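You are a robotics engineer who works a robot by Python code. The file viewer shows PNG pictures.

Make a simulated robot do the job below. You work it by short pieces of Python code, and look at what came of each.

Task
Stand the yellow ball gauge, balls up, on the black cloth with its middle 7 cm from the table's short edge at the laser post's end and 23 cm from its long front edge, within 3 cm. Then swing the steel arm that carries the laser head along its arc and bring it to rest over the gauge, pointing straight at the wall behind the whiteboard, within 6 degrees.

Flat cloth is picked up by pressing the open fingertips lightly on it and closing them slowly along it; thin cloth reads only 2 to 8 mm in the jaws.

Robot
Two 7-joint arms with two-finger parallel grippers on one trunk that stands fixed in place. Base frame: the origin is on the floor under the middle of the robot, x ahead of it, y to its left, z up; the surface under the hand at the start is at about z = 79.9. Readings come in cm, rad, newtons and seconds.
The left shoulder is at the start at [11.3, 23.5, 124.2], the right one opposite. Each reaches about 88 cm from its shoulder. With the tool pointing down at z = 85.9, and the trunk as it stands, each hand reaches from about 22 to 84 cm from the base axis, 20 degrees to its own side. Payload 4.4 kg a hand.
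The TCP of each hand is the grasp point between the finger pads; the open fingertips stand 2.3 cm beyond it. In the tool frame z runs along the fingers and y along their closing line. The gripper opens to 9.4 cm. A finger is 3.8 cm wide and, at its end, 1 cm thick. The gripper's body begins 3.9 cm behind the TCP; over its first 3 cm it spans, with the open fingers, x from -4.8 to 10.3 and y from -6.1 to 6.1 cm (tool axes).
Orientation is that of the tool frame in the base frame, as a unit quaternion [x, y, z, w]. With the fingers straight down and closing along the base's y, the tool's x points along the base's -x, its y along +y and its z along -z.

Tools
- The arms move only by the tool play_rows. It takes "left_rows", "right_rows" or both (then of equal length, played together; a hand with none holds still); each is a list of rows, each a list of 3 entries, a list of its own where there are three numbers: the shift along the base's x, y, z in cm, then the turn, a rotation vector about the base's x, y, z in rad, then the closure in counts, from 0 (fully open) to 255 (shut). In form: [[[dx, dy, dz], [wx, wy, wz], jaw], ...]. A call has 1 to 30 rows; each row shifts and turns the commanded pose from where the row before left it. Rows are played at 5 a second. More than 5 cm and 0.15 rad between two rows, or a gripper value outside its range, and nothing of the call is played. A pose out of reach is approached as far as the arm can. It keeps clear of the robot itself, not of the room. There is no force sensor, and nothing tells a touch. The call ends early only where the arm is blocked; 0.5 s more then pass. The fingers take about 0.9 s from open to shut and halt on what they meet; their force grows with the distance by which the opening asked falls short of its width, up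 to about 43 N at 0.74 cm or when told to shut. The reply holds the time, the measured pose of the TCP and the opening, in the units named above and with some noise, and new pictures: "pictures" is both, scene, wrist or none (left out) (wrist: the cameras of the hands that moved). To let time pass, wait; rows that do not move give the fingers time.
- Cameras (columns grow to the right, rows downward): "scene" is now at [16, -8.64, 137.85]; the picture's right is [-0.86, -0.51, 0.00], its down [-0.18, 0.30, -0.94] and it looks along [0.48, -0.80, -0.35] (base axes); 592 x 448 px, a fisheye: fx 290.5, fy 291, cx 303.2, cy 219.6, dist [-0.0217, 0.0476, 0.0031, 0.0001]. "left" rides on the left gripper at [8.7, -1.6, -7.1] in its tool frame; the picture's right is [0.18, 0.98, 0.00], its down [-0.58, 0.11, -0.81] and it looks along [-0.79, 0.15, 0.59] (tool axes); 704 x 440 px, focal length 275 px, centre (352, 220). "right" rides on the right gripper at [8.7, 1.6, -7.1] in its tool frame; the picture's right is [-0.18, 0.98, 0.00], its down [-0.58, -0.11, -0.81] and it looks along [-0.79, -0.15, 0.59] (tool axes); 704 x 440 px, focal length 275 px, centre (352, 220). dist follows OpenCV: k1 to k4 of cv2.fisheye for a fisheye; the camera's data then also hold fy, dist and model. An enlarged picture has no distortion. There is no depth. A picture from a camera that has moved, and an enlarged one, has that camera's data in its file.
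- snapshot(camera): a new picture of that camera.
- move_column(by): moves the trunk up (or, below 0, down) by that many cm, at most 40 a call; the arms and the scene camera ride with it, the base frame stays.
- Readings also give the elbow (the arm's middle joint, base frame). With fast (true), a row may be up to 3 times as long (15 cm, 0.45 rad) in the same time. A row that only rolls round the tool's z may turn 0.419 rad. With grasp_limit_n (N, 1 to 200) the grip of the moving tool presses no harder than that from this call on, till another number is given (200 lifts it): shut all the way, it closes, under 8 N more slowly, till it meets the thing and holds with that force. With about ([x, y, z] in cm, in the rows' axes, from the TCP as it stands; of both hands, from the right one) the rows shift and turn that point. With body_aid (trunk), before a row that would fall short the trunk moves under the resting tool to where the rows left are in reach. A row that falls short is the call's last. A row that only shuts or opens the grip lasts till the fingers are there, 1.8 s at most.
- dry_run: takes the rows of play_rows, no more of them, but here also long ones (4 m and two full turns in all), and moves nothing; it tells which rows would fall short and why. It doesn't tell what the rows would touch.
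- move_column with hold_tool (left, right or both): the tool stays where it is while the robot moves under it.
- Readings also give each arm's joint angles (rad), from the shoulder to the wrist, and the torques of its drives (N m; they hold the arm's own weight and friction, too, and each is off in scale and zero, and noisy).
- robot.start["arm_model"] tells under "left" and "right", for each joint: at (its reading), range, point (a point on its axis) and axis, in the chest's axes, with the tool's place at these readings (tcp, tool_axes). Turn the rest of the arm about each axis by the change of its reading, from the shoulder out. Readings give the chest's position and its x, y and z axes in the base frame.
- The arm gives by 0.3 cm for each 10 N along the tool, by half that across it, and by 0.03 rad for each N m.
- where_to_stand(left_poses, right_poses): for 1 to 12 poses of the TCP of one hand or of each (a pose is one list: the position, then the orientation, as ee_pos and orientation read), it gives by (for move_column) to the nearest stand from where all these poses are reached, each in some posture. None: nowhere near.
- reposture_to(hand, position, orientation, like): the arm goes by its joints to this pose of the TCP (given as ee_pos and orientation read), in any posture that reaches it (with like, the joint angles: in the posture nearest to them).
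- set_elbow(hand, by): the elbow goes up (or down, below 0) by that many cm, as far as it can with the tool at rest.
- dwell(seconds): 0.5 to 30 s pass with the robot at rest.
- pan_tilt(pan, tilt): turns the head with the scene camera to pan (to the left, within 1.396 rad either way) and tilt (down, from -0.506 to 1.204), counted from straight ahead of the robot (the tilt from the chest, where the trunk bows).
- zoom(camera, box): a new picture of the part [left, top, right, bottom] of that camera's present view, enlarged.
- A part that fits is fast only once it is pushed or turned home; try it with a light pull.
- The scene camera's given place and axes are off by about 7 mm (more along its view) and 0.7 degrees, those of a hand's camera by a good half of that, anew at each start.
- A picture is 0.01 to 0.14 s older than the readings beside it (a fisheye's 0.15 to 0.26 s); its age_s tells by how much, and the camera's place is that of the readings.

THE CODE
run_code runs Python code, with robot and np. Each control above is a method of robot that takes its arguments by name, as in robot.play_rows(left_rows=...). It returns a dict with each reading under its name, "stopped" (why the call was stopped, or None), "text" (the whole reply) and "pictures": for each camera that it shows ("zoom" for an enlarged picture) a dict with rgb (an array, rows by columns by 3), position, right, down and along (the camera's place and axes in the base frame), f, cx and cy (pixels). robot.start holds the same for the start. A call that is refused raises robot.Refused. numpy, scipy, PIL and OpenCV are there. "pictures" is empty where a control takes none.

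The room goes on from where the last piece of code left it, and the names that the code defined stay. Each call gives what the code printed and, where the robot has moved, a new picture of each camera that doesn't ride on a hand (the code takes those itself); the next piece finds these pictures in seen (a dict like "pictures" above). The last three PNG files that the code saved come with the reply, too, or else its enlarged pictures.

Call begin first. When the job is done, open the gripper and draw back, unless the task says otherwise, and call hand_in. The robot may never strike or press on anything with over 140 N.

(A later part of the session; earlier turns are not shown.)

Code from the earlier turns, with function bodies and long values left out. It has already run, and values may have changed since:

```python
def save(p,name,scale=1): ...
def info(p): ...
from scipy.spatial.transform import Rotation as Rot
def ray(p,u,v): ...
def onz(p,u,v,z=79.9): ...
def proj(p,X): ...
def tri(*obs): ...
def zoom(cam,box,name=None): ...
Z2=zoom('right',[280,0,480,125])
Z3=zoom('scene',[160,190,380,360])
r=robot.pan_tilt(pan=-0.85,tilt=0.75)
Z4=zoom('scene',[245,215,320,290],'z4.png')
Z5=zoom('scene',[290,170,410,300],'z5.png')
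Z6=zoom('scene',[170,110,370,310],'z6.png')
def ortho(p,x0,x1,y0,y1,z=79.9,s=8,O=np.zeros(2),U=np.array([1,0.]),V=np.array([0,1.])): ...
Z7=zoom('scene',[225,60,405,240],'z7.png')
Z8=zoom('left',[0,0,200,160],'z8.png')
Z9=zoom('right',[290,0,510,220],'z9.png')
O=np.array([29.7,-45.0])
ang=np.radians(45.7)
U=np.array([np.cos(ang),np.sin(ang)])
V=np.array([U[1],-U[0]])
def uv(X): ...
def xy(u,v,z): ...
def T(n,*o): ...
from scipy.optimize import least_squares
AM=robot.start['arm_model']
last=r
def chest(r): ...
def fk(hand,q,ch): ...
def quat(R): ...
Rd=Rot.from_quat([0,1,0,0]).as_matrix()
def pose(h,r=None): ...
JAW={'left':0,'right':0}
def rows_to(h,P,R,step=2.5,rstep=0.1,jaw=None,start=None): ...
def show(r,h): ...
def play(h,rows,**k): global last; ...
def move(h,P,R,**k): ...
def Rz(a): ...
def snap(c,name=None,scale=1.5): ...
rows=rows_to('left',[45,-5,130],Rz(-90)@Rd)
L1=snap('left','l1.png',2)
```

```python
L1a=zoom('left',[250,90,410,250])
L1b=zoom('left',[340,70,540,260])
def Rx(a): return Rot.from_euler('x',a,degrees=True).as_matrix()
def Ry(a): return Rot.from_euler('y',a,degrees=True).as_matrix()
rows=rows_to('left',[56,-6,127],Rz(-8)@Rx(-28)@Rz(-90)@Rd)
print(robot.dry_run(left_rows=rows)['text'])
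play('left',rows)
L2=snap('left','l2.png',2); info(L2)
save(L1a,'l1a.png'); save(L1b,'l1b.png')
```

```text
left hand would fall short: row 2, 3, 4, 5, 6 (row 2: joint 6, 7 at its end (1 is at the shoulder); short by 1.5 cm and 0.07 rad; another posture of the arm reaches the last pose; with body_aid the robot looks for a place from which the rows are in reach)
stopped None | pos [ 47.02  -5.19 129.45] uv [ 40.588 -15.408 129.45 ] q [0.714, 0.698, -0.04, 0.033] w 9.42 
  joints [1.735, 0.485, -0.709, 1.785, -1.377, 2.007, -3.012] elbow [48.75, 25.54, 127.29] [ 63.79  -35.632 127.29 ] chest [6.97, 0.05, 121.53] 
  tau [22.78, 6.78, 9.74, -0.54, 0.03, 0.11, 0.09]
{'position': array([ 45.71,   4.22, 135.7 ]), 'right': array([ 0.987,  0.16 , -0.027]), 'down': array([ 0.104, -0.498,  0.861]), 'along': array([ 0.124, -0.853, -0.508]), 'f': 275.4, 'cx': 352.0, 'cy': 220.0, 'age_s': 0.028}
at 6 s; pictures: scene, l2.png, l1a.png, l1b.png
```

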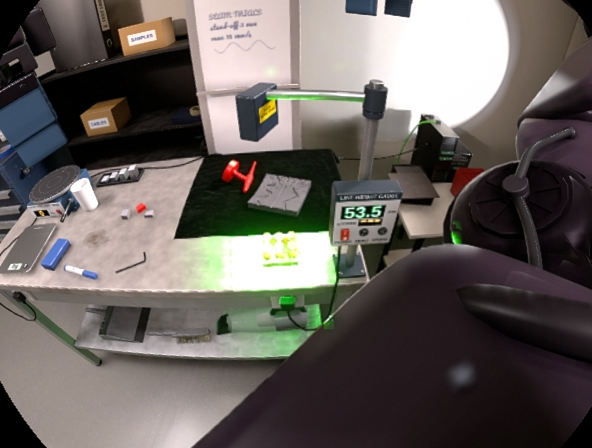

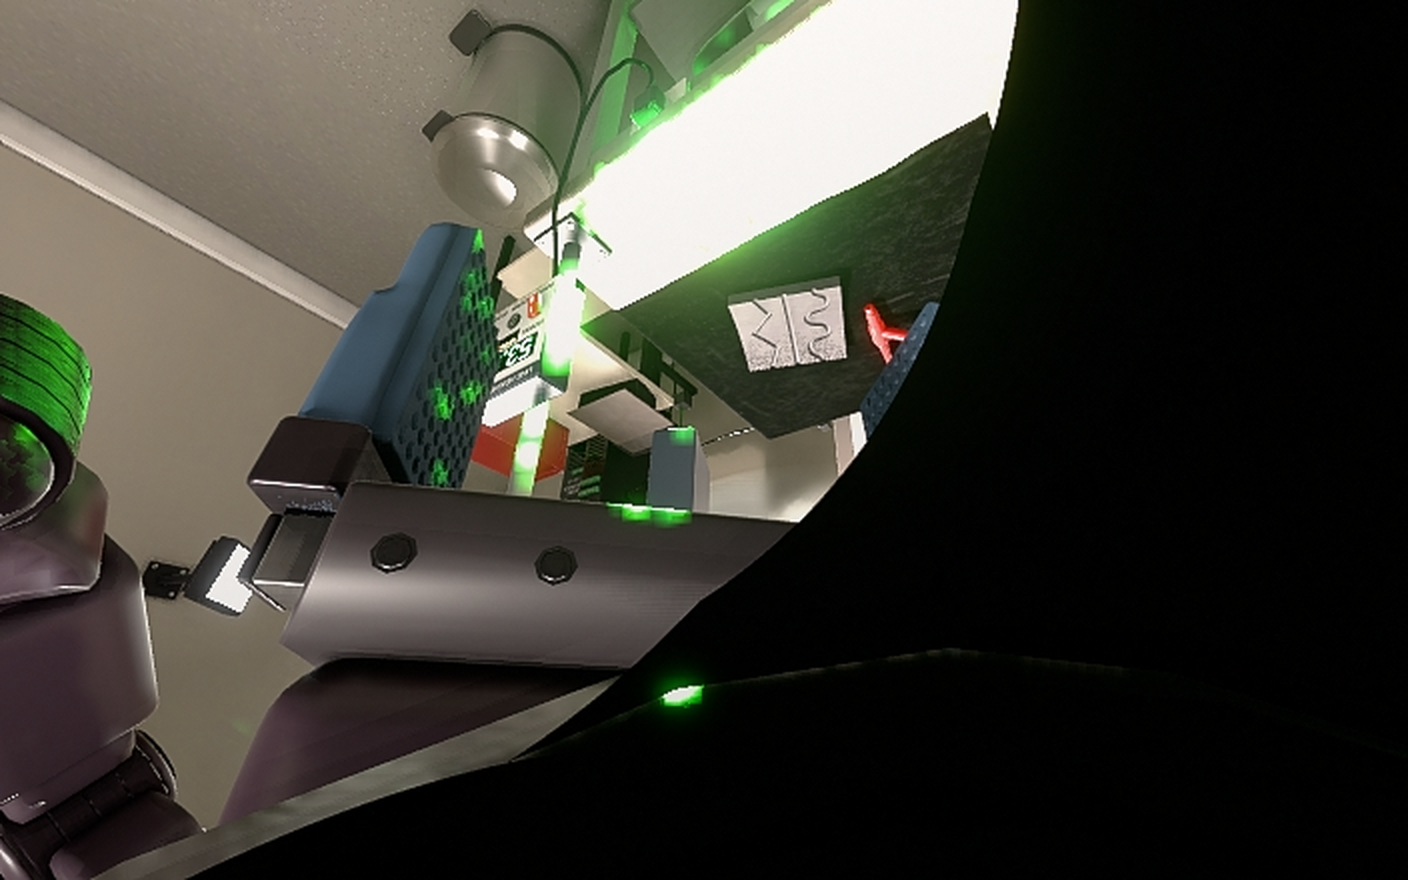

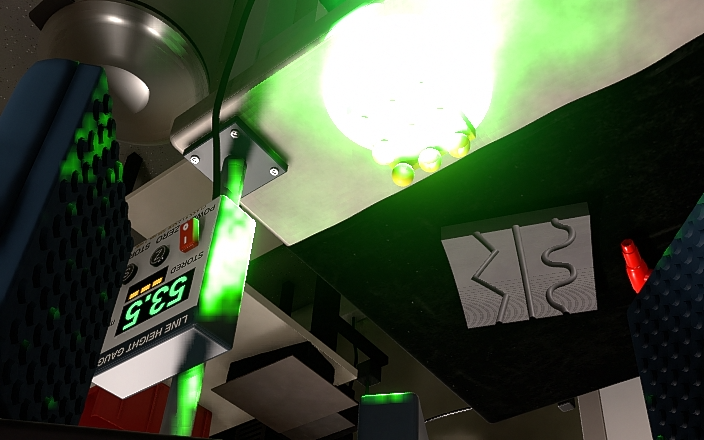

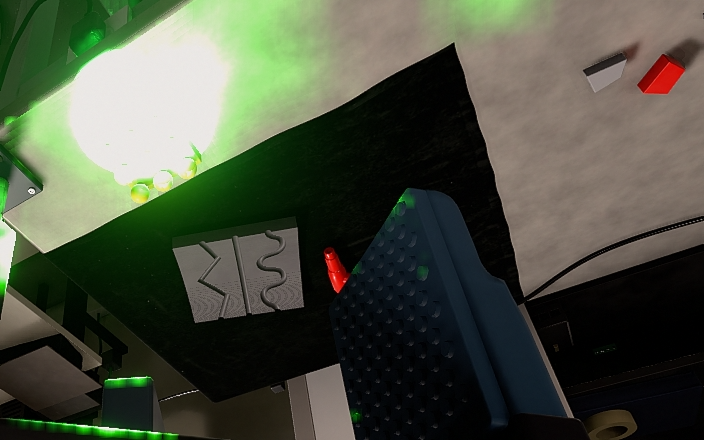

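```python
def safe(h,rows,**k):
    t=robot.dry_run(**{h+'_rows':rows[:30]})['text']
    if 'every row is in reach' not in t: print('NOT PLAYED:',t); return None
    return play(h,rows,**k)
safe('left',rows_to('left',[46,-3,129],Rz(-75)@Rd))
safe('left',rows_to('left',[50,18,122],Rz(-45)@Rd))
L3=snap('left','l3.png',2)
T('box BL front',(Z5,203,340),(L1a,222,196))
T('box TL front',(Z5,223,116),(L1a,194,331))
T('box TL back',(Z5,211,64),(L1a,231,351))
T('box TR back',(Z5,494,50),(L1a,121,398))
T('box TR front',(Z5,524,100),(L1a,91,382))
T('box BL back',(Z5,190,288),(L1a,256,222))
T('screw FL',(Z5,243,457),(L1a,234,133))
T('screw FR',(Z5,339,452),(L1a,194,159))
T('screw BL',(Z5,224,382),(L1a,274,171))
T('cloth corner',(Z6,35,383),(L1b,454,43))
T('ball1',(Z4,371,164),(L1a,403,175),(Z2,327,159))
T('ball2',(Z4,278,169),(L1a,431,160),(Z2,367,193))
T('ball3',(Z4,186,174),(L1a,459,145),(Z2,407,224))
print('cloth/short edge',onz(L1a,289,246),uv(onz(L1a,289,246)))
print('far corner',uv(onz(L1a,491,421)),'near corner',uv(onz(L1a,175,138)))
```

```text
stopped None | pos [ 46.05  -3.15 129.06] uv [ 41.371 -17.527 129.06 ] q [0.61, 0.792, 0.0, 0.003] w 9.42 
  joints [1.92, 0.668, -0.976, 1.841, -1.197, 1.841, -2.772] elbow [46.92, 30.12, 134.64] [ 65.79  -40.141 134.64 ] chest [7.05, 0.01, 121.65] 
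  tau [21.1, 6.49, 10.75, -2.66, 0.06, 0.21, 0.01]
stopped None | pos [ 50.02  18.06 121.91] uv [ 59.323 -29.499 121.91 ] q [0.384, 0.923, -0.002, -0.002] w 9.42 
  joints [1.689, 1.236, -1.049, 2.086, -1.229, 1.724, -2.653] elbow [37.49, 49.78, 132.08] [ 73.274 -60.621 132.08 ] chest [7.08, -0.0, 121.6] 
  tau [19.22, 5.45, 9.93, -2.39, 0.1, 0.24, 0.09]
box BL front [ 36.322 -37.075  93.751] [10.297 -0.796 93.751] [0.08, 0.08]
box TL front [ 36.381 -37.078 106.337] [ 10.336  -0.751 106.337] [0.19, 0.19]
box TL back [ 38.725 -39.426 106.105] [ 10.293   2.566 106.105] [0.04, 0.04]
box TR back [ 30.709 -46.734 106.437] [ -0.536   1.933 106.437] [0.12, 0.12]
box TR front [ 28.644 -45.466 105.953] [ -1.071  -0.43  105.953] [0.01, 0.01]
box BL back [ 38.856 -39.5    93.459] [10.331  2.712 93.459] [0.02, 0.02]
screw FL [ 35.585 -40.708  82.004] [ 7.181  1.214 82.004] [0.25, 0.25]
screw FR [ 32.026 -44.148  82.145] [ 2.234  1.07  82.145] [0.23, 0.23]
screw BL [ 39.216 -44.011  82.231] [ 7.353  6.12  82.231] [0.17, 0.17]
cloth corner [ 76.29  -21.069  80.089] [49.667 16.63  80.089] [0.07, 0.07]
ball1 [ 51.177 -42.412  81.892] [16.852 13.563 81.892] [0.67, 0.23, 0.5]
ball2 [ 53.412 -40.329  81.76 ] [19.904 13.708 81.76 ] [0.65, 0.24, 0.47]
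ball3 [ 55.502 -38.146  81.835] [22.926 13.68  81.835] [0.59, 0.23, 0.42]
cloth/short edge [ 40.995 -55.717  79.9  ] [ 0.218 15.568 79.9  ]
far corner [-0.055 58.595 79.9  ] near corner [ 1.129 -0.773 79.9  ]
at 9 s; pictures: scene, l3.png
```

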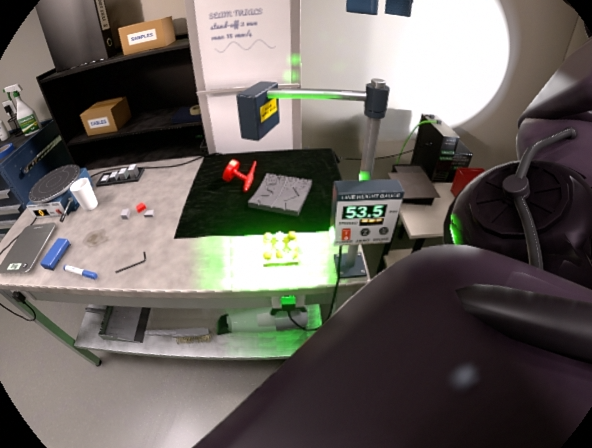

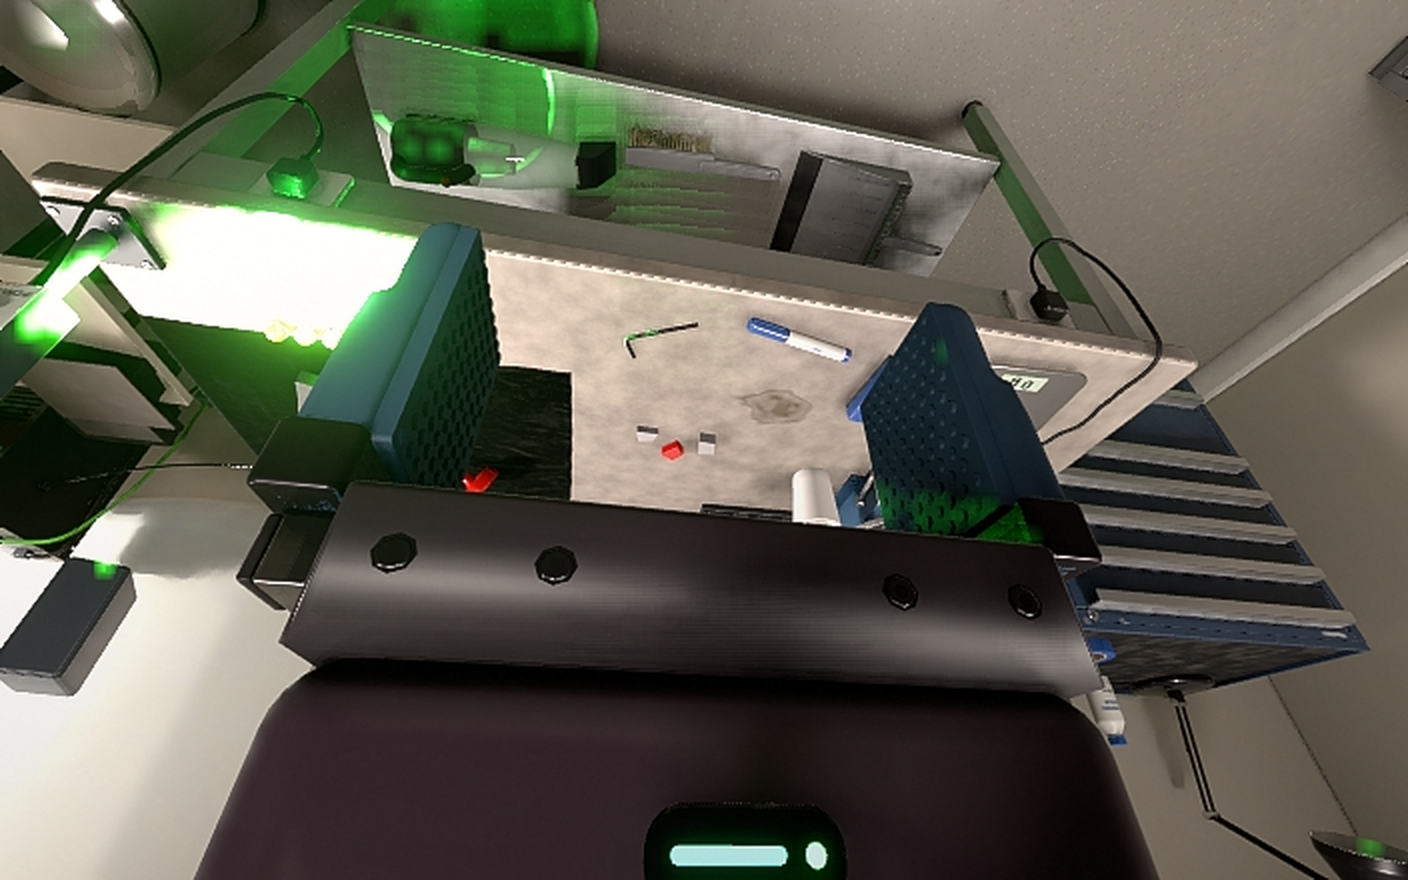

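```python
CH=chest(last)
lim=np.array(AM['right']['range'])
U3=np.array([*U,0]);V3=np.array([*V,0]);Z3v=np.array([0,0,1.])
def toolR(yaw,tilt,flip=False):
    # yaw: heading of the lean, from +V toward -U (deg); tilt from vertical; camera on the far/upper side
    h=np.cos(np.radians(yaw))*V3-np.sin(np.radians(yaw))*U3; t=np.radians(tilt)
    z=np.sin(t)*h-np.cos(t)*Z3v; x=np.cos(t)*h+np.sin(t)*Z3v
    if flip: x=-x
    return np.stack([x,np.cross(z,x),z],1)
def uvs(P): P=np.atleast_2d(P); return np.stack([(P[:,:2]-O)@U,(P[:,:2]-O)@V,P[:,2]],1)
BOXES={'ctl':([-1.2,-1.5,93],[10.5,3,106.6]),'head':([18.5,1.8,113],[25,11,121.5]),'post':([3,2.8,80],[6,6,123]),'rod':([4,3,118.5],[20,8,121]),
       'table':([0,-0.5,70],[120,60,80]),'cable':([7,-5,70],[10,2,93])}
def sd(P,b):
    lo,hi=np.array(b[0]),np.array(b[1]); d=np.maximum(lo-P,P-hi)
    return np.linalg.norm(np.maximum(d,0),axis=1)+np.minimum(d.max(1),0)
def spheres(q,ch=None,hand='right'):
    tcp,R,p,a=fk(hand,q,ch or CH)
    S=[]
    for t in np.linspace(0,1,8): S.append((*(p[1]*(1-t)+p[3]*t),7.0,0))
    S.append((*(p[3]*.5+p[4]*.5),7,1))
    for t in np.linspace(0,0.6,5): S.append((*(p[4]*(1-t)+p[5]*t),6.3,1))
    for t in (0.8,1): S.append((*(p[4]*(1-t)+p[5]*t),5.2,2))
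    S.append((*(tcp-10*R[:,2]),5,3))
    for x in (-3,2,8.5):
        for y in (-4.3,0,4.3):
            for z in (-5.7,-8): S.append((*(tcp+R@np.array([x,y,z])),1.9,4))
    return np.array(S)
def clear(q,ch=None,boxes=None):
    S=spheres(q,ch); P=uvs(S[:,:3]); out={}
    for n,b in (boxes or BOXES).items():
        d=sd(P,b)-S[:,3]
        if n=='table': d=np.where(S[:,4]>=3,99,d)
        i=d.argmin(); out[n]=(round(float(d[i]),1),int(S[i,4]))
    return out
def ik(P,R,q0,ch=None,fix=None,hand='right'):
    def f(q):
        t,Rt,p,a=fk(hand,q,ch or CH)
        e=[*(t-P),*(20*Rot.from_matrix(Rt@R.T).as_rotvec()),*(0.02*(q-q0))]
        if fix is not None: e.append(10*(q[fix[0]]-fix[1]))
        return np.array(e)
    s=least_squares(f,np.clip(q0,lim[:,0]+1e-3,lim[:,1]-1e-3),bounds=(lim[:,0],lim[:,1]),max_nfev=60)
    return s.x,np.linalg.norm(s.fun[:6])
def margin(q): return float(np.minimum(q-lim[:,0],lim[:,1]-q).min())
import time; t0=time.time()
rng=np.random.default_rng(0)
def explore(P,R,n=14):
    out=[]
    for i in range(n):
        q,e=ik(P,R,rng.uniform(lim[:,0],lim[:,1]))
        if e<0.05:
            c=clear(q); out.append((min(v[0] for v in c.values()),q,c))
    out.sort(key=lambda x:-x[0]); return out
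for name,P,R in [('pick',xy(20,10.6,83),toolR(0,30)),('place',xy(7,23,83),toolR(45,35))]:
    for m,q,c in explore(P,R,24)[:7]:
        print(name,m,q,round(margin(q),2),uv(fk('right',q,CH)[2][3]),c)
print(time.time()-t0)
```

```text
pick 4.1 [ 1.787 -0.283  2.566  2.015  2.638  0.711 -1.202] 0.0 [ 38.517 -19.1   116.89 ] {'ctl': (4.3, 2), 'head': (5.4, 1), 'post': (7.8, 4), 'rod': (12.0, 1), 'table': (11.8, 2), 'cable': (4.1, 4)}
pick 4.1 [ 1.787 -0.283  2.566  2.015 -0.503 -0.711  1.939] 0.0 [ 38.517 -19.102 116.887] {'ctl': (4.3, 2), 'head': (5.4, 1), 'post': (7.8, 4), 'rod': (12.0, 1), 'table': (11.8, 2), 'cable': (4.1, 4)}
pick 4.1 [ 1.71  -0.373  2.44   2.019 -0.553 -0.772  2.092] 0.03 [ 38.384 -21.627 113.874] {'ctl': (4.3, 2), 'head': (6.7, 1), 'post': (7.8, 4), 'rod': (13.1, 1), 'table': (11.8, 2), 'cable': (4.1, 4)}
pick 3.2 [ 0.413 -0.363  0.685  2.018  2.649  1.42   0.064] 0.04 [ 16.36  -30.551  87.13 ] {'ctl': (3.8, 1), 'head': (10.8, 2), 'post': (7.8, 4), 'rod': (16.3, 2), 'table': (8.5, 1), 'cable': (3.2, 1)}
pick -5.1 [ 1.689  1.121 -2.408  2.02  -2.536  0.929  2.583] 0.16 [  4.633   9.466 127.354] {'ctl': (-0.9, 1), 'head': (-0.5, 1), 'post': (-3.4, 1), 'rod': (-5.1, 1), 'table': (11.8, 2), 'cable': (4.1, 4)}
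pick -6.3 [ 0.865  1.297 -1.312  2.033  0.572 -1.275 -1.123] 0.48 [ -9.839   6.944 114.176] {'ctl': (-4.3, 1), 'head': (7.1, 1), 'post': (-6.3, 1), 'rod': (4.8, 1), 'table': (11.8, 2), 'cable': (2.6, 1)}
pick -6.5 [ 0.409  1.09  -0.679  2.018 -2.697  1.469  1.665] 0.16 [-14.063   0.942 103.459] {'ctl': (-6.4, 1), 'head': (10.3, 1), 'post': (-6.5, 1), 'rod': (12.9, 1), 'table': (11.8, 2), 'cable': (-0.9, 1)}
place 4.0 [ 1.3   -0.153  1.921  1.687 -1.158 -0.812 -2.909] 0.09 [ 30.899 -12.776 103.384] {'ctl': (4.0, 1), 'head': (7.3, 1), 'post': (6.9, 1), 'rod': (13.5, 1), 'table': (11.1, 2), 'cable': (5.9, 1)}
place 2.7 [ 1.076 -0.195  1.608  1.69   2.082  1.019  0.362] 0.21 [ 27.385 -15.378  97.392] {'ctl': (2.7, 1), 'head': (10.7, 1), 'post': (5.8, 1), 'rod': (16.2, 1), 'table': (9.4, 1), 'cable': (4.1, 1)}
place 1.7 [ 0.935 -0.187  1.413  1.689  2.151  1.141  0.446] 0.21 [ 24.379 -16.469  94.138] {'ctl': (1.7, 1), 'head': (11.7, 1), 'post': (4.9, 1), 'rod': (17.1, 1), 'table': (7.5, 1), 'cable': (2.5, 1)}
place 1.6 [ 1.223  1.402 -1.812  1.689  0.958 -1.166 -0.674] 0.75 [ -8.474   8.233 121.785] {'ctl': (4.8, 1), 'head': (9.1, 1), 'post': (1.6, 1), 'rod': (2.6, 1), 'table': (11.1, 2), 'cable': (10.0, 2)}
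place 1.5 [ 1.111  1.411 -1.657  1.69   0.928 -1.215 -0.712] 0.79 [ -9.804   7.777 120.414] {'ctl': (4.5, 1), 'head': (9.6, 1), 'post': (1.5, 1), 'rod': (3.8, 1), 'table': (11.1, 2), 'cable': (9.9, 1)}
place 1.0 [ 0.725  1.374 -1.117  1.686  0.81  -1.38  -0.857] 0.63 [-13.592   5.651 114.982] {'ctl': (2.7, 1), 'head': (11.3, 1), 'post': (1.0, 1), 'rod': (7.8, 1), 'table': (11.1, 2), 'cable': (8.5, 1)}
place 0.8 [ 0.634  1.345 -0.982  1.683 -2.37   1.424  2.241] 0.49 [-14.374   4.917 113.323] {'ctl': (2.4, 1), 'head': (11.8, 1), 'post': (0.8, 1), 'rod': (8.8, 1), 'table': (11.1, 2), 'cable': (8.1, 1)}
8.057650804519653
at 9 s; pictures: none, as the robot has not moved
```

```python
def scan(P,R,q0,j3s):
    q=np.array(q0,float)
    for j in j3s:
        q2,e=ik(P,R,q,fix=(2,j))
        if e>0.05 or abs(q2[2]-j)>0.02: print('   j3',j,'x'); continue
        q=q2;c=clear(q)
        print('  ',q.round(2),'mg %.2f'%margin(q),'el',uv(fk('right',q,CH)[2][3]).round(0),{k:v for k,v in c.items() if k in('ctl','head','cable','table')})
for yaw,tilt in [(0,15),(0,30),(90,20),(90,35)]:
    print('pick',yaw,tilt); scan(xy(20,10.6,83),toolR(yaw,tilt),[0.8,-0.3,1.2,2.0,2.3,1.0,0],[0.4,0.7,1.0,1.3,1.6,1.9,2.2])
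for yaw,tilt in [(45,30),(70,30),(90,20),(90,35),(60,40)]:
    print('place',yaw,tilt); scan(xy(7,23,83),toolR(yaw,tilt),[1.0,-0.2,1.4,1.7,2.1,1.0,0.4],[1.0,1.3,1.6,1.9,2.2])
```

```text
pick 0 15
   j3 0.4 x
   [ 0.48 -0.25  0.7   1.95  2.7   1.74  0.08] mg 0.15 el [ 16. -26.  87.] {'ctl': (2.5, 1), 'head': (9.2, 2), 'table': (7.8, 1), 'cable': (2.7, 1)}
   j3 1.0 x
   j3 1.3 x
   j3 1.6 x
   j3 1.9 x
   [ 1.59 -0.39  2.2   1.96  2.23  1.06 -0.72] mg 0.02 el [ 37. -21. 111.] {'ctl': (4.7, 4), 'head': (5.5, 1), 'table': (13.4, 2), 'cable': (4.9, 4)}
pick 0 30
   [ 0.25 -0.12  0.4   2.01  2.79  1.54  0.34] mg 0.07 el [  8. -27.  84.] {'ctl': (1.1, 1), 'head': (10.8, 2), 'table': (7.3, 1), 'cable': (0.3, 1)}
   [ 0.42 -0.37  0.7   2.02  2.64  1.41  0.05] mg 0.03 el [ 17. -31.  87.] {'ctl': (3.9, 1), 'head': (10.8, 2), 'table': (8.5, 1), 'cable': (3.3, 1)}
   j3 1.0 x
   j3 1.3 x
   j3 1.6 x
   j3 1.9 x
   j3 2.2 x
pick 90 20
   j3 0.4 x
   [ 0.61 -0.2   0.7   1.74  2.34  1.98  1.61] mg 0.03 el [ 18. -22.  89.] {'ctl': (3.2, 4), 'head': (9.6, 2), 'table': (6.7, 1), 'cable': (3.9, 4)}
   [ 0.79 -0.34  1.    1.74  2.12  1.79  1.46] mg 0.06 el [ 24. -24.  92.] {'ctl': (3.2, 4), 'head': (9.6, 2), 'table': (8.7, 1), 'cable': (3.9, 4)}
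   j3 1.3 x
   j3 1.6 x
   j3 1.9 x
   [ 1.62 -0.32  2.2   1.74  1.57  1.06  1.26] mg 0.08 el [ 37. -19. 112.] {'ctl': (3.2, 4), 'head': (5.5, 1), 'table': (13.0, 2), 'cable': (3.9, 4)}
pick 90 35
   j3 0.4 x
   [ 0.65 -0.23  0.7   1.63  2.05  1.94  1.6 ] mg 0.07 el [ 20. -22.  89.] {'ctl': (4.8, 4), 'head': (12.1, 2), 'table': (6.1, 1), 'cable': (5.7, 4)}
   [ 0.82 -0.36  1.    1.63  1.85  1.74  1.52] mg 0.04 el [ 25. -24.  93.] {'ctl': (4.8, 4), 'head': (12.1, 2), 'table': (7.9, 1), 'cable': (5.7, 4)}
   j3 1.3 x
   j3 1.6 x
   j3 1.9 x
   [ 1.6  -0.34  2.2   1.63  1.23  1.03  1.54] mg 0.06 el [ 37. -20. 111.] {'ctl': (4.8, 4), 'head': (8.0, 1), 'table': (11.1, 2), 'cable': (5.7, 4)}
place 45 30
   [ 0.65 -0.05  1.    1.68  2.41  1.48  0.63] mg 0.35 el [ 15. -16.  89.] {'ctl': (-2.1, 1), 'head': (12.9, 2), 'table': (4.1, 1), 'cable': (-1.8, 1)}
   [ 0.86 -0.14  1.3   1.68  2.25  1.3   0.47] mg 0.26 el [ 22. -16.  93.] {'ctl': (0.4, 1), 'head': (11.8, 1), 'table': (6.6, 1), 'cable': (1.4, 1)}
   [ 1.08 -0.17  1.6   1.68  2.12  1.12  0.33] mg 0.24 el [ 27. -14.  97.] {'ctl': (2.5, 1), 'head': (10.2, 1), 'table': (9.8, 1), 'cable': (3.9, 1)}
   [ 1.29 -0.13  1.9   1.68  2.01  0.92  0.2 ] mg 0.27 el [ 30. -12. 103.] {'ctl': (3.9, 1), 'head': (7.0, 1), 'table': (11.8, 2), 'cable': (6.1, 1)}
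   [ 1.5  -0.02  2.2   1.67  1.91  0.69  0.07] mg 0.37 el [ 32.  -8. 110.] {'ctl': (4.9, 1), 'head': (1.9, 1), 'table': (11.8, 2), 'cable': (8.0, 1)}
place 70 30
   [0.71 0.   1.   1.55 2.24 1.62 1.07] mg 0.39 el [ 16. -14.  90.] {'ctl': (-0.8, 1), 'head': (12.6, 1), 'table': (4.2, 1), 'cable': (-0.3, 1)}
   [ 0.9  -0.09  1.3   1.56  2.04  1.43  0.94] mg 0.32 el [ 22. -13.  94.] {'ctl': (2.4, 1), 'head': (11.3, 1), 'table': (6.9, 1), 'cable': (3.2, 1)}
   [ 1.11 -0.11  1.6   1.56  1.87  1.22  0.86] mg 0.29 el [ 27. -12.  99.] {'ctl': (4.6, 1), 'head': (9.8, 1), 'table': (10.4, 1), 'cable': (6.2, 1)}
   [ 1.31 -0.07  1.9   1.56  1.69  1.01  0.81] mg 0.33 el [ 30. -10. 104.] {'ctl': (6.2, 1), 'head': (5.7, 1), 'table': (11.8, 2), 'cable': (8.5, 1)}
   [1.51 0.03 2.2  1.55 1.48 0.78 0.81] mg 0.37 el [ 31.  -7. 111.] {'ctl': (7.4, 1), 'head': (0.5, 1), 'table': (11.8, 2), 'cable': (10.5, 1)}
place 90 20
   [0.72 0.09 1.   1.49 2.39 1.83 1.39] mg 0.18 el [ 14. -11.  91.] {'ctl': (-2.5, 1), 'head': (12.3, 1), 'table': (4.9, 1), 'cable': (-2.8, 1)}
   [0.91 0.   1.3  1.49 2.14 1.65 1.24] mg 0.36 el [ 20. -11.  94.] {'ctl': (1.4, 1), 'head': (10.8, 1), 'table': (7.6, 1), 'cable': (2.2, 1)}
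   [ 1.12 -0.02  1.6   1.49  1.93  1.45  1.14] mg 0.38 el [25. -9. 99.] {'ctl': (4.2, 1), 'head': (8.7, 1), 'table': (11.2, 1), 'cable': (6.1, 1)}
   [1.32 0.02 1.9  1.49 1.73 1.24 1.08] mg 0.42 el [ 28.  -7. 105.] {'ctl': (6.2, 1), 'head': (3.3, 1), 'table': (13.0, 2), 'cable': (9.2, 1)}
   [1.51 0.12 2.2  1.49 1.5  1.   1.07] mg 0.37 el [ 29.  -4. 112.] {'ctl': (7.5, 1), 'head': (-2.4, 1), 'table': (13.0, 2), 'cable': (11.8, 1)}
place 90 35
   [0.76 0.05 1.   1.41 2.1  1.74 1.41] mg 0.27 el [ 16. -11.  91.] {'ctl': (0.2, 1), 'head': (12.9, 1), 'table': (4.7, 1), 'cable': (-0.5, 1)}
   [ 0.94 -0.03  1.3   1.42  1.86  1.54  1.33] mg 0.37 el [ 22. -11.  95.] {'ctl': (3.7, 1), 'head': (11.7, 1), 'table': (7.3, 1), 'cable': (4.4, 1)}
   [ 1.13 -0.05  1.6   1.42  1.65  1.34  1.29] mg 0.35 el [ 26. -10.  99.] {'ctl': (6.1, 1), 'head': (9.1, 1), 'table': (10.3, 1), 'cable': (7.5, 1)}
   [ 1.31 -0.02  1.9   1.42  1.43  1.13  1.3 ] mg 0.38 el [ 29.  -8. 105.] {'ctl': (7.9, 1), 'head': (4.5, 1), 'table': (11.1, 2), 'cable': (10.2, 1)}
   [1.49 0.08 2.2  1.41 1.17 0.93 1.37] mg 0.37 el [ 30.  -5. 111.] {'ctl': (9.1, 1), 'head': (-0.5, 1), 'table': (11.1, 2), 'cable': (12.3, 1)}
place 60 40
   [ 0.69 -0.07  1.    1.59  2.12  1.42  0.95] mg 0.33 el [ 17. -16.  89.] {'ctl': (0.5, 1), 'head': (13.8, 1), 'table': (4.1, 1), 'cable': (0.8, 1)}
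   [ 0.89 -0.16  1.3   1.6   1.95  1.22  0.85] mg 0.24 el [ 23. -16.  93.] {'ctl': (2.8, 1), 'head': (12.6, 1), 'table': (6.4, 1), 'cable': (3.6, 1)}
   [ 1.09 -0.18  1.6   1.6   1.81  1.02  0.77] mg 0.22 el [ 28. -15.  98.] {'ctl': (4.8, 1), 'head': (11.1, 1), 'table': (9.2, 1), 'cable': (5.8, 1)}
   [ 1.3  -0.15  1.9   1.6   1.65  0.81  0.73] mg 0.25 el [ 31. -13. 103.] {'ctl': (6.0, 1), 'head': (7.7, 1), 'table': (10.2, 2), 'cable': (7.6, 1)}
   [ 1.49 -0.05  2.2   1.59  1.44  0.58  0.74] mg 0.35 el [ 32.  -9. 110.] {'ctl': (6.9, 1), 'head': (3.3, 1), 'table': (10.2, 2), 'cable': (9.1, 1)}
at 9 s; pictures: none, as the robot has not moved
```

```python
P0,_=pose('right')
safe('right',rows_to('right',[34,-50,137],Rz(-50)@Rd))
R1=snap('right','r1.png',2)
R1a=zoom('right',[200,0,480,175],'r1a.png')
R1b=zoom('right',[200,90,480,265],'r1b.png')
```

```text
stopped None | pos [ 33.98 -50.04 137.19] uv [ -0.618   6.583 137.19 ] q [0.424, 0.905, 0.002, -0.002] w 9.41 
  joints [1.042, 2.403, -0.572, 1.911, -0.813, 1.773, -2.124] elbow [0.72, -52.54, 144.27] [-25.636 -15.475 144.27 ] chest [7.08, -0.0, 121.6] 
  tau [3.19, 11.28, 7.24, -5.27, 0.01, -0.08, -0.03]
at 11 s; pictures: scene, r1.png, r1a.png, r1b.png
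```

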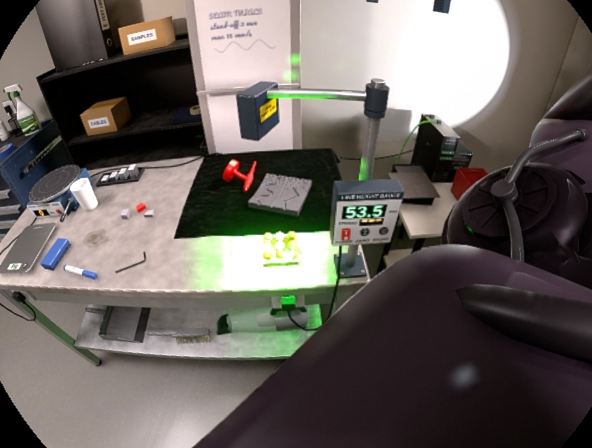

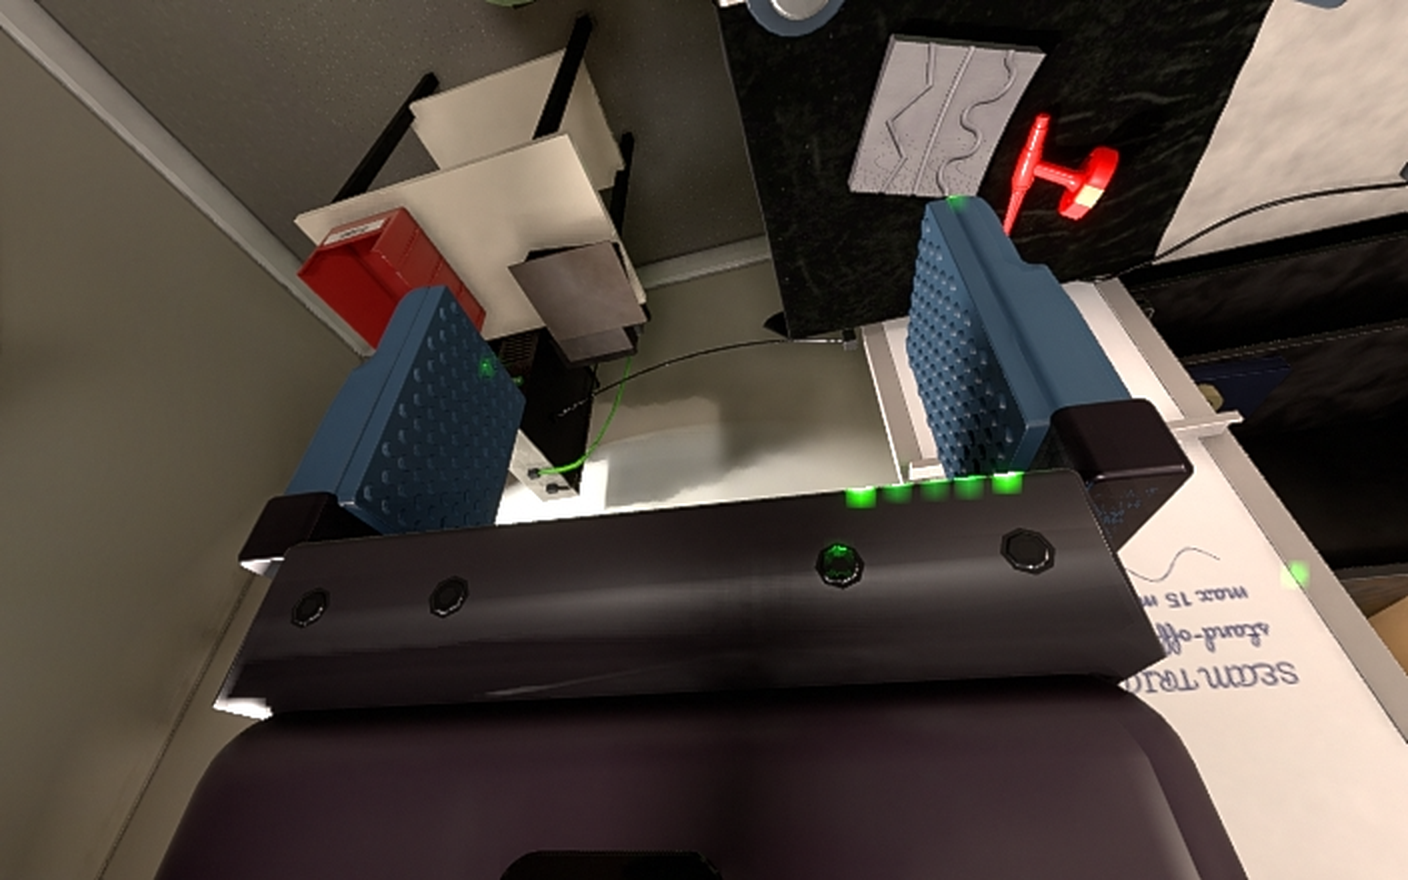

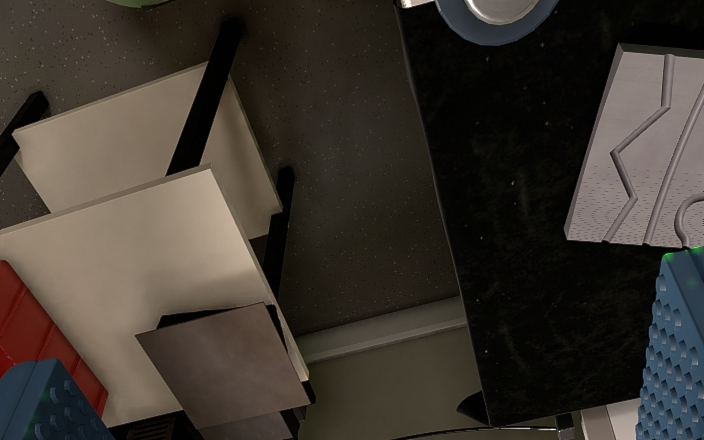

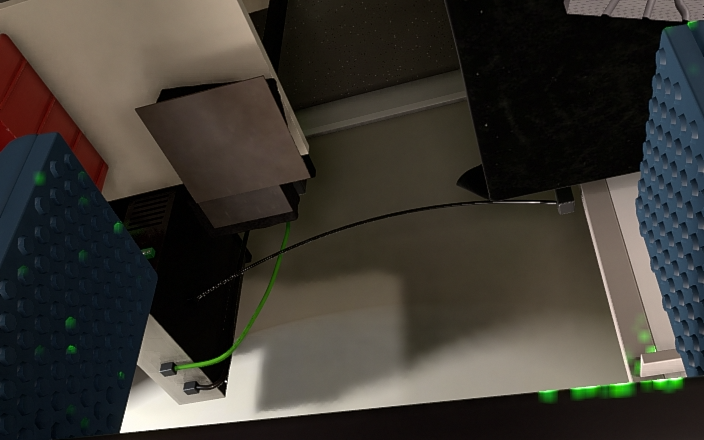

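```python
def dirang(a,b): d=b-a; return np.degrees(np.arctan2(d[1],d[0]))
a,b=onz(R1a,300,336,0),onz(R1a,459,295,0); print('back skirting',uv(a),uv(b),dirang(a,b))
a,b=onz(R1,40/2,0,0),onz(R1,300/2,272/2,0); print('side skirting',uv(a),uv(b),dirang(a,b))
for q_ in [(397,10),(420,125),(455,275),(491,426),(640,400)]: print('edge',uv(onz(R1a,*q_)))
a,b=onz(L3,36/2,181/2),onz(L3,1197/2,366/2); print('front edge',uv(a),uv(b),dirang(a,b))
print('plate corner',uv(onz(R1a,620,44)),uv(onz(R1a,565,239,82)))
CHS={0:chest(last)}
last=robot.move_column(by=8); show(last,'right'); show(last,'left'); CHS[8]=chest(last); print(CHS[8],last['trunk travel left (down, up)'])
```

```text
back skirting [-46.785  93.259   0.   ] [-7.066 93.345  0.   ] 45.57645783155345
side skirting [-142.926   -4.924    0.   ] [-148.276   64.783    0.   ] -48.68927346666352
edge [-1.826 15.56  79.9  ]
edge [-2.083 23.832 79.9  ]
edge [-2.044 38.381 79.9  ]
edge [-1.894 59.943 79.9  ]
edge [16.027 60.897 79.9  ]
front edge [ 1.287 -1.342 79.9  ] [127.969   1.186  79.9  ] 44.556776859795406
plate corner [14.399 22.648 79.9  ] [ 8.74  36.406 82.   ]
stopped None | pos [ 34.02 -50.04 145.04] uv [ -0.59    6.612 145.04 ] q [0.424, 0.906, 0.001, 0.0] w 9.41 
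  joints [0.972, 2.126, -0.48, 1.861, -0.953, 1.909, -1.962] elbow [2.57, -56.97, 147.81] [-27.515 -11.057 147.81 ] chest [3.63, -0.0, 129.65] 
  tau [6.69, 11.96, 7.86, -4.59, 0.1, 0.09, 0.03]
stopped None | pos [ 50.05  18.15 129.97] uv [ 59.409 -29.541 129.97 ] q [0.382, 0.924, 0.0, -0.001] w 9.42 
  joints [1.356, 1.035, -0.796, 1.962, -1.379, 1.927, -2.679] elbow [37.02, 47.9, 133.43] [ 71.6   -59.644 133.43 ] chest [3.63, -0.0, 129.65] 
  tau [21.91, 8.87, 10.26, -0.86, 0.1, 0.17, 0.14]
(array([  3.63,  -0.  , 129.65]), array([[ 1.   ,  0.   ,  0.022],
       [ 0.   ,  1.   ,  0.   ],
       [-0.022,  0.   ,  1.   ]])) [-30.5, 8.3]
at 13 s; pictures: scene
```

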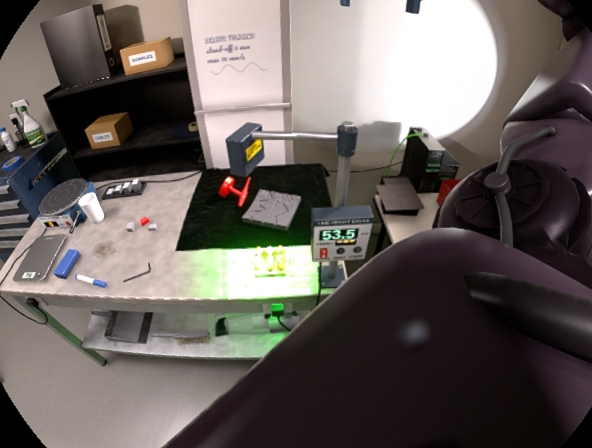

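```python
CHS[16]=(np.array([3.0,0,137.8]),np.eye(3))
for key in (8,16):
    CH=CHS[key]; print('=====',key)
    for yaw,tilt in [(0,25),(90,20),(90,35)]:
        print('pick',yaw,tilt); scan(xy(20,10.6,83),toolR(yaw,tilt),[0.8,-0.3,1.2,1.6,2.3,1.0,0.5],[0.7,1.0,1.3,1.6,1.9,2.2])
    for yaw,tilt in [(45,25),(90,20),(90,35)]:
        print('place',yaw,tilt); scan(xy(7,23,83),toolR(yaw,tilt),[1.0,-0.2,1.4,1.4,2.1,1.0,0.4],[1.0,1.3,1.6,1.9,2.2])
```

```text
able': (3.9, 4)}
   [ 1.17 -0.35  1.9   1.43  1.69  1.16  1.47] mg 0.05 el [ 30. -21. 112.] {'ctl': (3.2, 4), 'head': (4.9, 1), 'table': (13.0, 2), 'cable': (3.9, 4)}
   [ 1.34 -0.28  2.2   1.43  1.51  0.98  1.46] mg 0.13 el [ 32. -18. 116.] {'ctl': (3.2, 4), 'head': (3.2, 1), 'table': (13.0, 2), 'cable': (3.9, 4)}
pick 90 35
   [ 0.54 -0.18  0.7   1.28  2.15  1.79  1.83] mg 0.22 el [ 17. -22.  98.] {'ctl': (4.8, 4), 'head': (10.7, 1), 'table': (9.6, 1), 'cable': (5.7, 4)}
   [ 0.68 -0.29  1.    1.29  1.92  1.63  1.75] mg 0.11 el [ 21. -23. 101.] {'ctl': (4.8, 4), 'head': (10.1, 1), 'table': (10.5, 1), 'cable': (5.7, 4)}
   [ 0.84 -0.35  1.3   1.29  1.72  1.47  1.71] mg 0.05 el [ 25. -23. 104.] {'ctl': (4.8, 4), 'head': (9.2, 1), 'table': (11.1, 2), 'cable': (5.7, 4)}
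   [ 1.   -0.37  1.6   1.3   1.54  1.32  1.7 ] mg 0.04 el [ 28. -22. 108.] {'ctl': (4.8, 4), 'head': (8.1, 1), 'table': (11.1, 2), 'cable': (5.7, 4)}
   [ 1.17 -0.34  1.9   1.29  1.35  1.16  1.72] mg 0.06 el [ 30. -21. 111.] {'ctl': (4.8, 4), 'head': (6.9, 1), 'table': (11.1, 2), 'cable': (5.7, 4)}
   [ 1.32 -0.27  2.2   1.29  1.13  1.01  1.78] mg 0.13 el [ 32. -18. 116.] {'ctl': (4.8, 4), 'head': (5.2, 1), 'table': (11.1, 2), 'cable': (5.7, 4)}
place 45 25
   [ 0.54 -0.01  1.    1.36  2.45  1.34  0.77] mg 0.39 el [ 12. -17.  98.] {'ctl': (-4.4, 1), 'head': (11.0, 1), 'table': (9.8, 1), 'cable': (-2.5, 1)}
   [ 0.71 -0.08  1.3   1.36  2.27  1.2   0.62] mg 0.32 el [ 17. -16. 101.] {'ctl': (-1.5, 1), 'head': (9.1, 1), 'table': (11.5, 1), 'cable': (0.9, 1)}
   [ 0.89 -0.11  1.6   1.36  2.11  1.04  0.5 ] mg 0.30 el [ 21. -14. 105.] {'ctl': (0.3, 1), 'head': (6.4, 1), 'table': (12.5, 2), 'cable': (3.6, 1)}
   [ 1.06 -0.07  1.9   1.36  1.96  0.87  0.4 ] mg 0.33 el [ 24. -12. 109.] {'ctl': (1.8, 1), 'head': (3.0, 1), 'table': (12.5, 2), 'cable': (6.1, 1)}
   [1.23 0.01 2.2  1.35 1.79 0.68 0.31] mg 0.37 el [ 26.  -9. 114.] {'ctl': (3.0, 1), 'head': (-1.5, 1), 'table': (12.5, 2), 'cable': (8.0, 1)}
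place 90 20
   [0.62 0.11 1.   1.15 2.41 1.6  1.56] mg 0.41 el [ 11. -12. 100.] {'ctl': (-4.4, 1), 'head': (10.0, 1), 'table': (11.2, 1), 'cable': (-1.2, 1)}
   [0.76 0.04 1.3  1.15 2.16 1.47 1.45] mg 0.45 el [ 16. -11. 103.] {'ctl': (-1.2, 1), 'head': (7.3, 1), 'table': (12.4, 1), 'cable': (2.2, 1)}
   [0.92 0.02 1.6  1.15 1.93 1.31 1.37] mg 0.43 el [ 20. -10. 106.] {'ctl': (1.2, 1), 'head': (3.9, 1), 'table': (13.0, 2), 'cable': (5.7, 1)}
   [1.08 0.05 1.9  1.15 1.7  1.14 1.32] mg 0.46 el [ 22.  -8. 110.] {'ctl': (3.1, 1), 'head': (-0.1, 1), 'table': (13.0, 2), 'cable': (8.5, 1)}
   [1.22 0.13 2.2  1.15 1.44 0.96 1.32] mg 0.37 el [ 23.  -5. 115.] {'ctl': (4.3, 1), 'head': (-4.5, 1), 'table': (13.0, 2), 'cable': (11.0, 1)}
place 90 35
   [0.66 0.1  1.   1.03 2.12 1.57 1.66] mg 0.44 el [ 13. -11. 101.] {'ctl': (-2.1, 1), 'head': (9.4, 1), 'table': (10.5, 1), 'cable': (0.2, 1)}
   [0.79 0.04 1.3  1.04 1.86 1.42 1.59] mg 0.44 el [ 17. -11. 103.] {'ctl': (0.8, 1), 'head': (6.8, 1), 'table': (11.1, 2), 'cable': (3.5, 1)}
   [0.93 0.02 1.6  1.04 1.62 1.27 1.57] mg 0.42 el [ 20. -10. 107.] {'ctl': (3.0, 1), 'head': (3.9, 1), 'table': (11.1, 2), 'cable': (6.5, 1)}
   [1.07 0.05 1.9  1.04 1.36 1.11 1.58] mg 0.45 el [ 22.  -8. 110.] {'ctl': (4.6, 1), 'head': (0.4, 1), 'table': (11.1, 2), 'cable': (9.0, 1)}
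   [1.2  0.12 2.2  1.03 1.06 0.96 1.65] mg 0.37 el [ 23.  -6. 114.] {'ctl': (5.6, 1), 'head': (-3.6, 1), 'table': (11.1, 2), 'cable': (11.1, 1)}
===== 16
pick 0 25
   [ 0.27 -0.26  0.7   1.46  2.68  1.08  0.25] mg 0.14 el [ 11. -29. 103.] {'ctl': (2.1, 1), 'head': (10.0, 2), 'table': (12.5, 2), 'cable': (3.3, 1)}
   [ 0.42 -0.38  1.    1.46  2.59  0.99  0.05] mg 0.02 el [ 17. -30. 105.] {'ctl': (3.6, 1), 'head': (9.4, 1), 'table': (12.5, 2), 'cable': (4.3, 4)}
   j3 1.3 x
   j3 1.6 x
   j3 1.9 x
   [ 1.14 -0.36  2.2   1.46  2.47  0.59 -0.69] mg 0.04 el [ 30. -22. 119.] {'ctl': (4.3, 2), 'head': (4.7, 1), 'table': (12.5, 2), 'cable': (4.3, 4)}
pick 90 20
   [ 0.47 -0.12  0.7   1.14  2.47  1.57  1.92] mg 0.29 el [ 13. -21. 105.] {'ctl': (3.2, 4), 'head': (7.4, 1), 'table': (13.0, 2), 'cable': (3.9, 4)}
   [ 0.59 -0.22  1.    1.15  2.24  1.46  1.81] mg 0.18 el [ 18. -22. 107.] {'ctl': (3.2, 4), 'head': (6.6, 1), 'table': (13.0, 2), 'cable': (3.9, 4)}
   [ 0.73 -0.27  1.3   1.15  2.04  1.33  1.73] mg 0.13 el [ 21. -22. 110.] {'ctl': (3.2, 4), 'head': (5.5, 1), 'table': (13.0, 2), 'cable': (3.9, 4)}
   [ 0.88 -0.29  1.6   1.15  1.85  1.19  1.67] mg 0.11 el [ 24. -21. 113.] {'ctl': (3.2, 4), 'head': (4.1, 1), 'table': (13.0, 2), 'cable': (3.9, 4)}
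   [ 1.03 -0.27  1.9   1.15  1.66  1.05  1.64] mg 0.14 el [ 27. -19. 116.] {'ctl': (3.2, 4), 'head': (2.7, 1), 'table': (13.0, 2), 'cable': (3.9, 4)}
   [ 1.17 -0.2   2.2   1.15  1.44  0.9   1.64] mg 0.20 el [ 28. -16. 120.] {'ctl': (3.2, 4), 'head': (0.7, 1), 'table': (13.0, 2), 'cable': (3.9, 4)}
pick 90 35
   [ 0.54 -0.1   0.7   0.96  2.22  1.62  2.03] mg 0.30 el [ 15. -19. 107.] {'ctl': (4.8, 4), 'head': (7.9, 1), 'table': (11.1, 2), 'cable': (5.7, 4)}
   [ 0.64 -0.18  1.    0.96  1.97  1.5   1.96] mg 0.22 el [ 18. -20. 108.] {'ctl': (4.8, 4), 'head': (7.2, 1), 'table': (11.1, 2), 'cable': (5.7, 4)}
   [ 0.76 -0.23  1.3   0.97  1.74  1.37  1.93] mg 0.17 el [ 21. -20. 111.] {'ctl': (4.8, 4), 'head': (6.4, 1), 'table': (11.1, 2), 'cable': (5.7, 4)}
   [ 0.89 -0.25  1.6   0.97  1.52  1.25  1.92] mg 0.15 el [ 24. -19. 113.] {'ctl': (4.8, 4), 'head': (5.1, 1), 'table': (11.1, 2), 'cable': (5.7, 4)}
   [ 1.02 -0.23  1.9   0.97  1.29  1.12  1.94] mg 0.18 el [ 26. -18. 116.] {'ctl': (4.8, 4), 'head': (3.8, 1), 'table': (11.1, 2), 'cable': (5.7, 4)}
   [ 1.13 -0.17  2.2   0.96  1.02  1.    2.  ] mg 0.23 el [ 27. -15. 119.] {'ctl': (4.8, 4), 'head': (2.2, 1), 'table': (11.1, 2), 'cable': (5.7, 4)}
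place 45 25
   [0.5  0.05 1.   1.06 2.44 1.13 0.92] mg 0.43 el [ 10. -15. 106.] {'ctl': (-5.6, 1), 'head': (8.3, 1), 'table': (12.5, 2), 'cable': (1.1, 1)}
   [ 0.64 -0.01  1.3   1.07  2.25  1.02  0.79] mg 0.39 el [ 14. -15. 108.] {'ctl': (-3.1, 1), 'head': (5.8, 1), 'table': (12.5, 2), 'cable': (2.7, 1)}
   [ 0.78 -0.03  1.6   1.07  2.06  0.89  0.69] mg 0.37 el [ 17. -13. 111.] {'ctl': (-1.3, 1), 'head': (3.1, 1), 'table': (12.5, 2), 'cable': (4.6, 1)}
   [ 0.92 -0.    1.9   1.07  1.88  0.74  0.61] mg 0.40 el [ 20. -11. 114.] {'ctl': (0.2, 1), 'head': (-0.1, 1), 'table': (12.5, 2), 'cable': (6.6, 1)}
   [1.05 0.07 2.2  1.06 1.66 0.58 0.55] mg 0.37 el [ 21.  -9. 118.] {'ctl': (1.2, 1), 'head': (-3.7, 1), 'table': (12.5, 2), 'cable': (8.1, 1)}
place 90 20
   [0.6  0.19 1.   0.8  2.43 1.38 1.73] mg 0.43 el [  9. -10. 109.] {'ctl': (-6.1, 1), 'head': (5.8, 1), 'table': (13.0, 2), 'cable': (3.8, 1)}
   [0.7  0.15 1.3  0.8  2.17 1.28 1.64] mg 0.55 el [ 12.  -9. 111.] {'ctl': (-3.5, 1), 'head': (3.0, 1), 'table': (13.0, 2), 'cable': (5.3, 1)}
   [0.81 0.13 1.6  0.8  1.91 1.17 1.58] mg 0.53 el [ 14.  -8. 113.] {'ctl': (-1.5, 1), 'head': (0.1, 1), 'table': (13.0, 2), 'cable': (7.2, 1)}
   [0.92 0.15 1.9  0.8  1.65 1.05 1.55] mg 0.55 el [ 16.  -7. 116.] {'ctl': (0.1, 1), 'head': (-2.5, 1), 'table': (13.0, 2), 'cable': (9.3, 1)}
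   [1.02 0.21 2.2  0.8  1.36 0.92 1.56] mg 0.37 el [ 17.  -5. 118.] {'ctl': (1.8, 1), 'head': (-4.5, 1), 'table': (13.0, 2), 'cable': (11.0, 1)}
place 90 35
   [0.67 0.23 1.   0.58 2.12 1.37 1.92] mg 0.55 el [ 10.  -8. 111.] {'ctl': (-4.8, 1), 'head': (3.2, 1), 'table': (11.1, 2), 'cable': (4.8, 1)}
   [0.75 0.19 1.3  0.58 1.84 1.29 1.88] mg 0.55 el [ 12.  -7. 112.] {'ctl': (-3.2, 1), 'head': (1.3, 1), 'table': (11.1, 2), 'cable': (6.2, 1)}
   [0.83 0.18 1.6  0.58 1.56 1.2  1.87] mg 0.55 el [ 13.  -7. 114.] {'ctl': (-1.3, 1), 'head': (-0.8, 1), 'table': (11.1, 2), 'cable': (7.6, 1)}
   [0.91 0.2  1.9  0.58 1.26 1.1  1.88] mg 0.55 el [ 14.  -6. 115.] {'ctl': (0.6, 1), 'head': (-2.7, 1), 'table': (11.1, 2), 'cable': (9.1, 1)}
   [0.98 0.24 2.2  0.58 0.95 1.02 1.93] mg 0.37 el [ 15.  -5. 117.] {'ctl': (1.8, 1), 'head': (-4.0, 1), 'table': (11.1, 2), 'cable': (10.6, 1)}
at 13 s; pictures: none, as the robot has not moved
```

```python
safe('left',rows_to('left',[44,36,126],Rz(-70)@Rd))
last=robot.move_column(by=-4); show(last,'right'); CH=chest(last); print(CH)
for P in [xy(20,10.6,83),xy(22,10.6,90),xy(30,10.6,92),xy(38,8,97)]:
    print(uv(P)); scan(P,toolR(90,35),[0.8,-0.3,1.0,1.5,-1.2,-1.6,-1.5],[1.3,1.0,0.7,0.4,0.1])
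print('place');scan(xy(7,23,83),toolR(90,35),[1.0,-0.1,1.4,1.3,-1.4,-1.3,-1.7],[1.3,1.6,1.9])
```

```text
NOT PLAYED: left hand would fall short: row 5, 6, 7, 8 (row 5: joint 6, 7 at its end (1 is at the shoulder); short by 2.6 cm and 0.052 rad; another posture of the arm reaches the last pose; with body_aid the robot looks for a place from which the rows are in reach)
stopped None | pos [ 33.88 -49.96 141.15] uv [ -0.63    6.456 141.15 ] q [0.424, 0.906, 0.002, 0.001] w 9.41 
  joints [1.042, 2.21, -0.534, 1.885, -0.915, 1.874, -2.002] elbow [2.36, -56.03, 145.2] [-26.989 -11.864 145.2  ] chest [4.68, 0.04, 125.71] 
  tau [4.22, 9.85, 7.26, -4.35, -0.05, -0.11, 0.07]
(array([  4.68,   0.04, 125.71]), array([[ 0.998,  0.   ,  0.071],
       [ 0.   ,  1.   ,  0.   ],
       [-0.071,  0.   ,  0.998]]))
[20.  10.6 83. ]
   [ 0.91 -0.39  1.3   1.45 -1.43 -1.52 -1.53] mg 0.01 el [ 27. -24. 101.] {'ctl': (4.8, 4), 'head': (10.4, 1), 'table': (10.6, 1), 'cable': (5.7, 4)}
   [ 0.74 -0.32  1.    1.44 -1.26 -1.68 -1.49] mg 0.08 el [ 23. -24.  97.] {'ctl': (4.8, 4), 'head': (11.2, 1), 'table': (9.4, 1), 'cable': (5.7, 4)}
   [ 0.59 -0.2   0.7   1.44 -1.04 -1.86 -1.41] mg 0.15 el [ 18. -22.  94.] {'ctl': (4.8, 4), 'head': (11.9, 1), 'table': (8.1, 1), 'cable': (5.7, 4)}
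   j3 0.4 x
   j3 0.1 x
[22.  10.6 90. ]
   j3 1.3 x
   [ 0.83 -0.35  1.    1.55 -1.35 -1.78 -1.59] mg 0.05 el [ 26. -23.  99.] {'ctl': (6.6, 4), 'head': (6.3, 1), 'table': (14.7, 1), 'cable': (9.5, 4)}
   [ 0.67 -0.23  0.7   1.54 -1.14 -1.97 -1.52] mg 0.04 el [ 21. -22.  96.] {'ctl': (6.6, 4), 'head': (6.4, 2), 'table': (12.6, 1), 'cable': (9.5, 4)}
   j3 0.4 x
   j3 0.1 x
[30.  10.6 92. ]
   j3 1.3 x
   [ 0.96 -0.35  1.    1.36 -1.39 -1.84 -1.44] mg 0.05 el [ 28. -22. 103.] {'ctl': (14.2, 4), 'head': (8.0, 4), 'table': (17.1, 1), 'cable': (17.0, 4)}
   [ 0.82 -0.24  0.7   1.35 -1.17 -2.01 -1.38] mg 0.00 el [ 24. -20.  99.] {'ctl': (14.2, 4), 'head': (8.0, 4), 'table': (15.1, 1), 'cable': (14.1, 1)}
   j3 0.4 x
   j3 0.1 x
[38.  8. 97.]
   j3 1.3 x
   [ 1.11 -0.39  1.    1.24 -1.44 -1.94 -1.32] mg 0.01 el [ 31. -23. 107.] {'ctl': (19.7, 0), 'head': (9.4, 4), 'table': (22.0, 1), 'cable': (23.1, 0)}
   j3 0.7 x
   j3 0.4 x
   j3 0.1 x
place
   [ 0.85  0.    1.3   1.21 -1.28 -1.48 -1.67] mg 0.40 el [ 19. -11.  99.] {'ctl': (2.1, 1), 'head': (9.8, 1), 'table': (10.1, 1), 'cable': (3.4, 1)}
   [ 1.01 -0.02  1.6   1.21 -1.51 -1.3  -1.7 ] mg 0.38 el [ 23. -10. 103.] {'ctl': (4.5, 1), 'head': (6.4, 1), 'table': (11.1, 2), 'cable': (6.7, 1)}
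   [ 1.18  0.01  1.9   1.21 -1.75 -1.13 -1.69] mg 0.41 el [ 25.  -9. 108.] {'ctl': (6.1, 1), 'head': (2.2, 1), 'table': (11.1, 2), 'cable': (9.3, 1)}
at 14 s; pictures: scene
```

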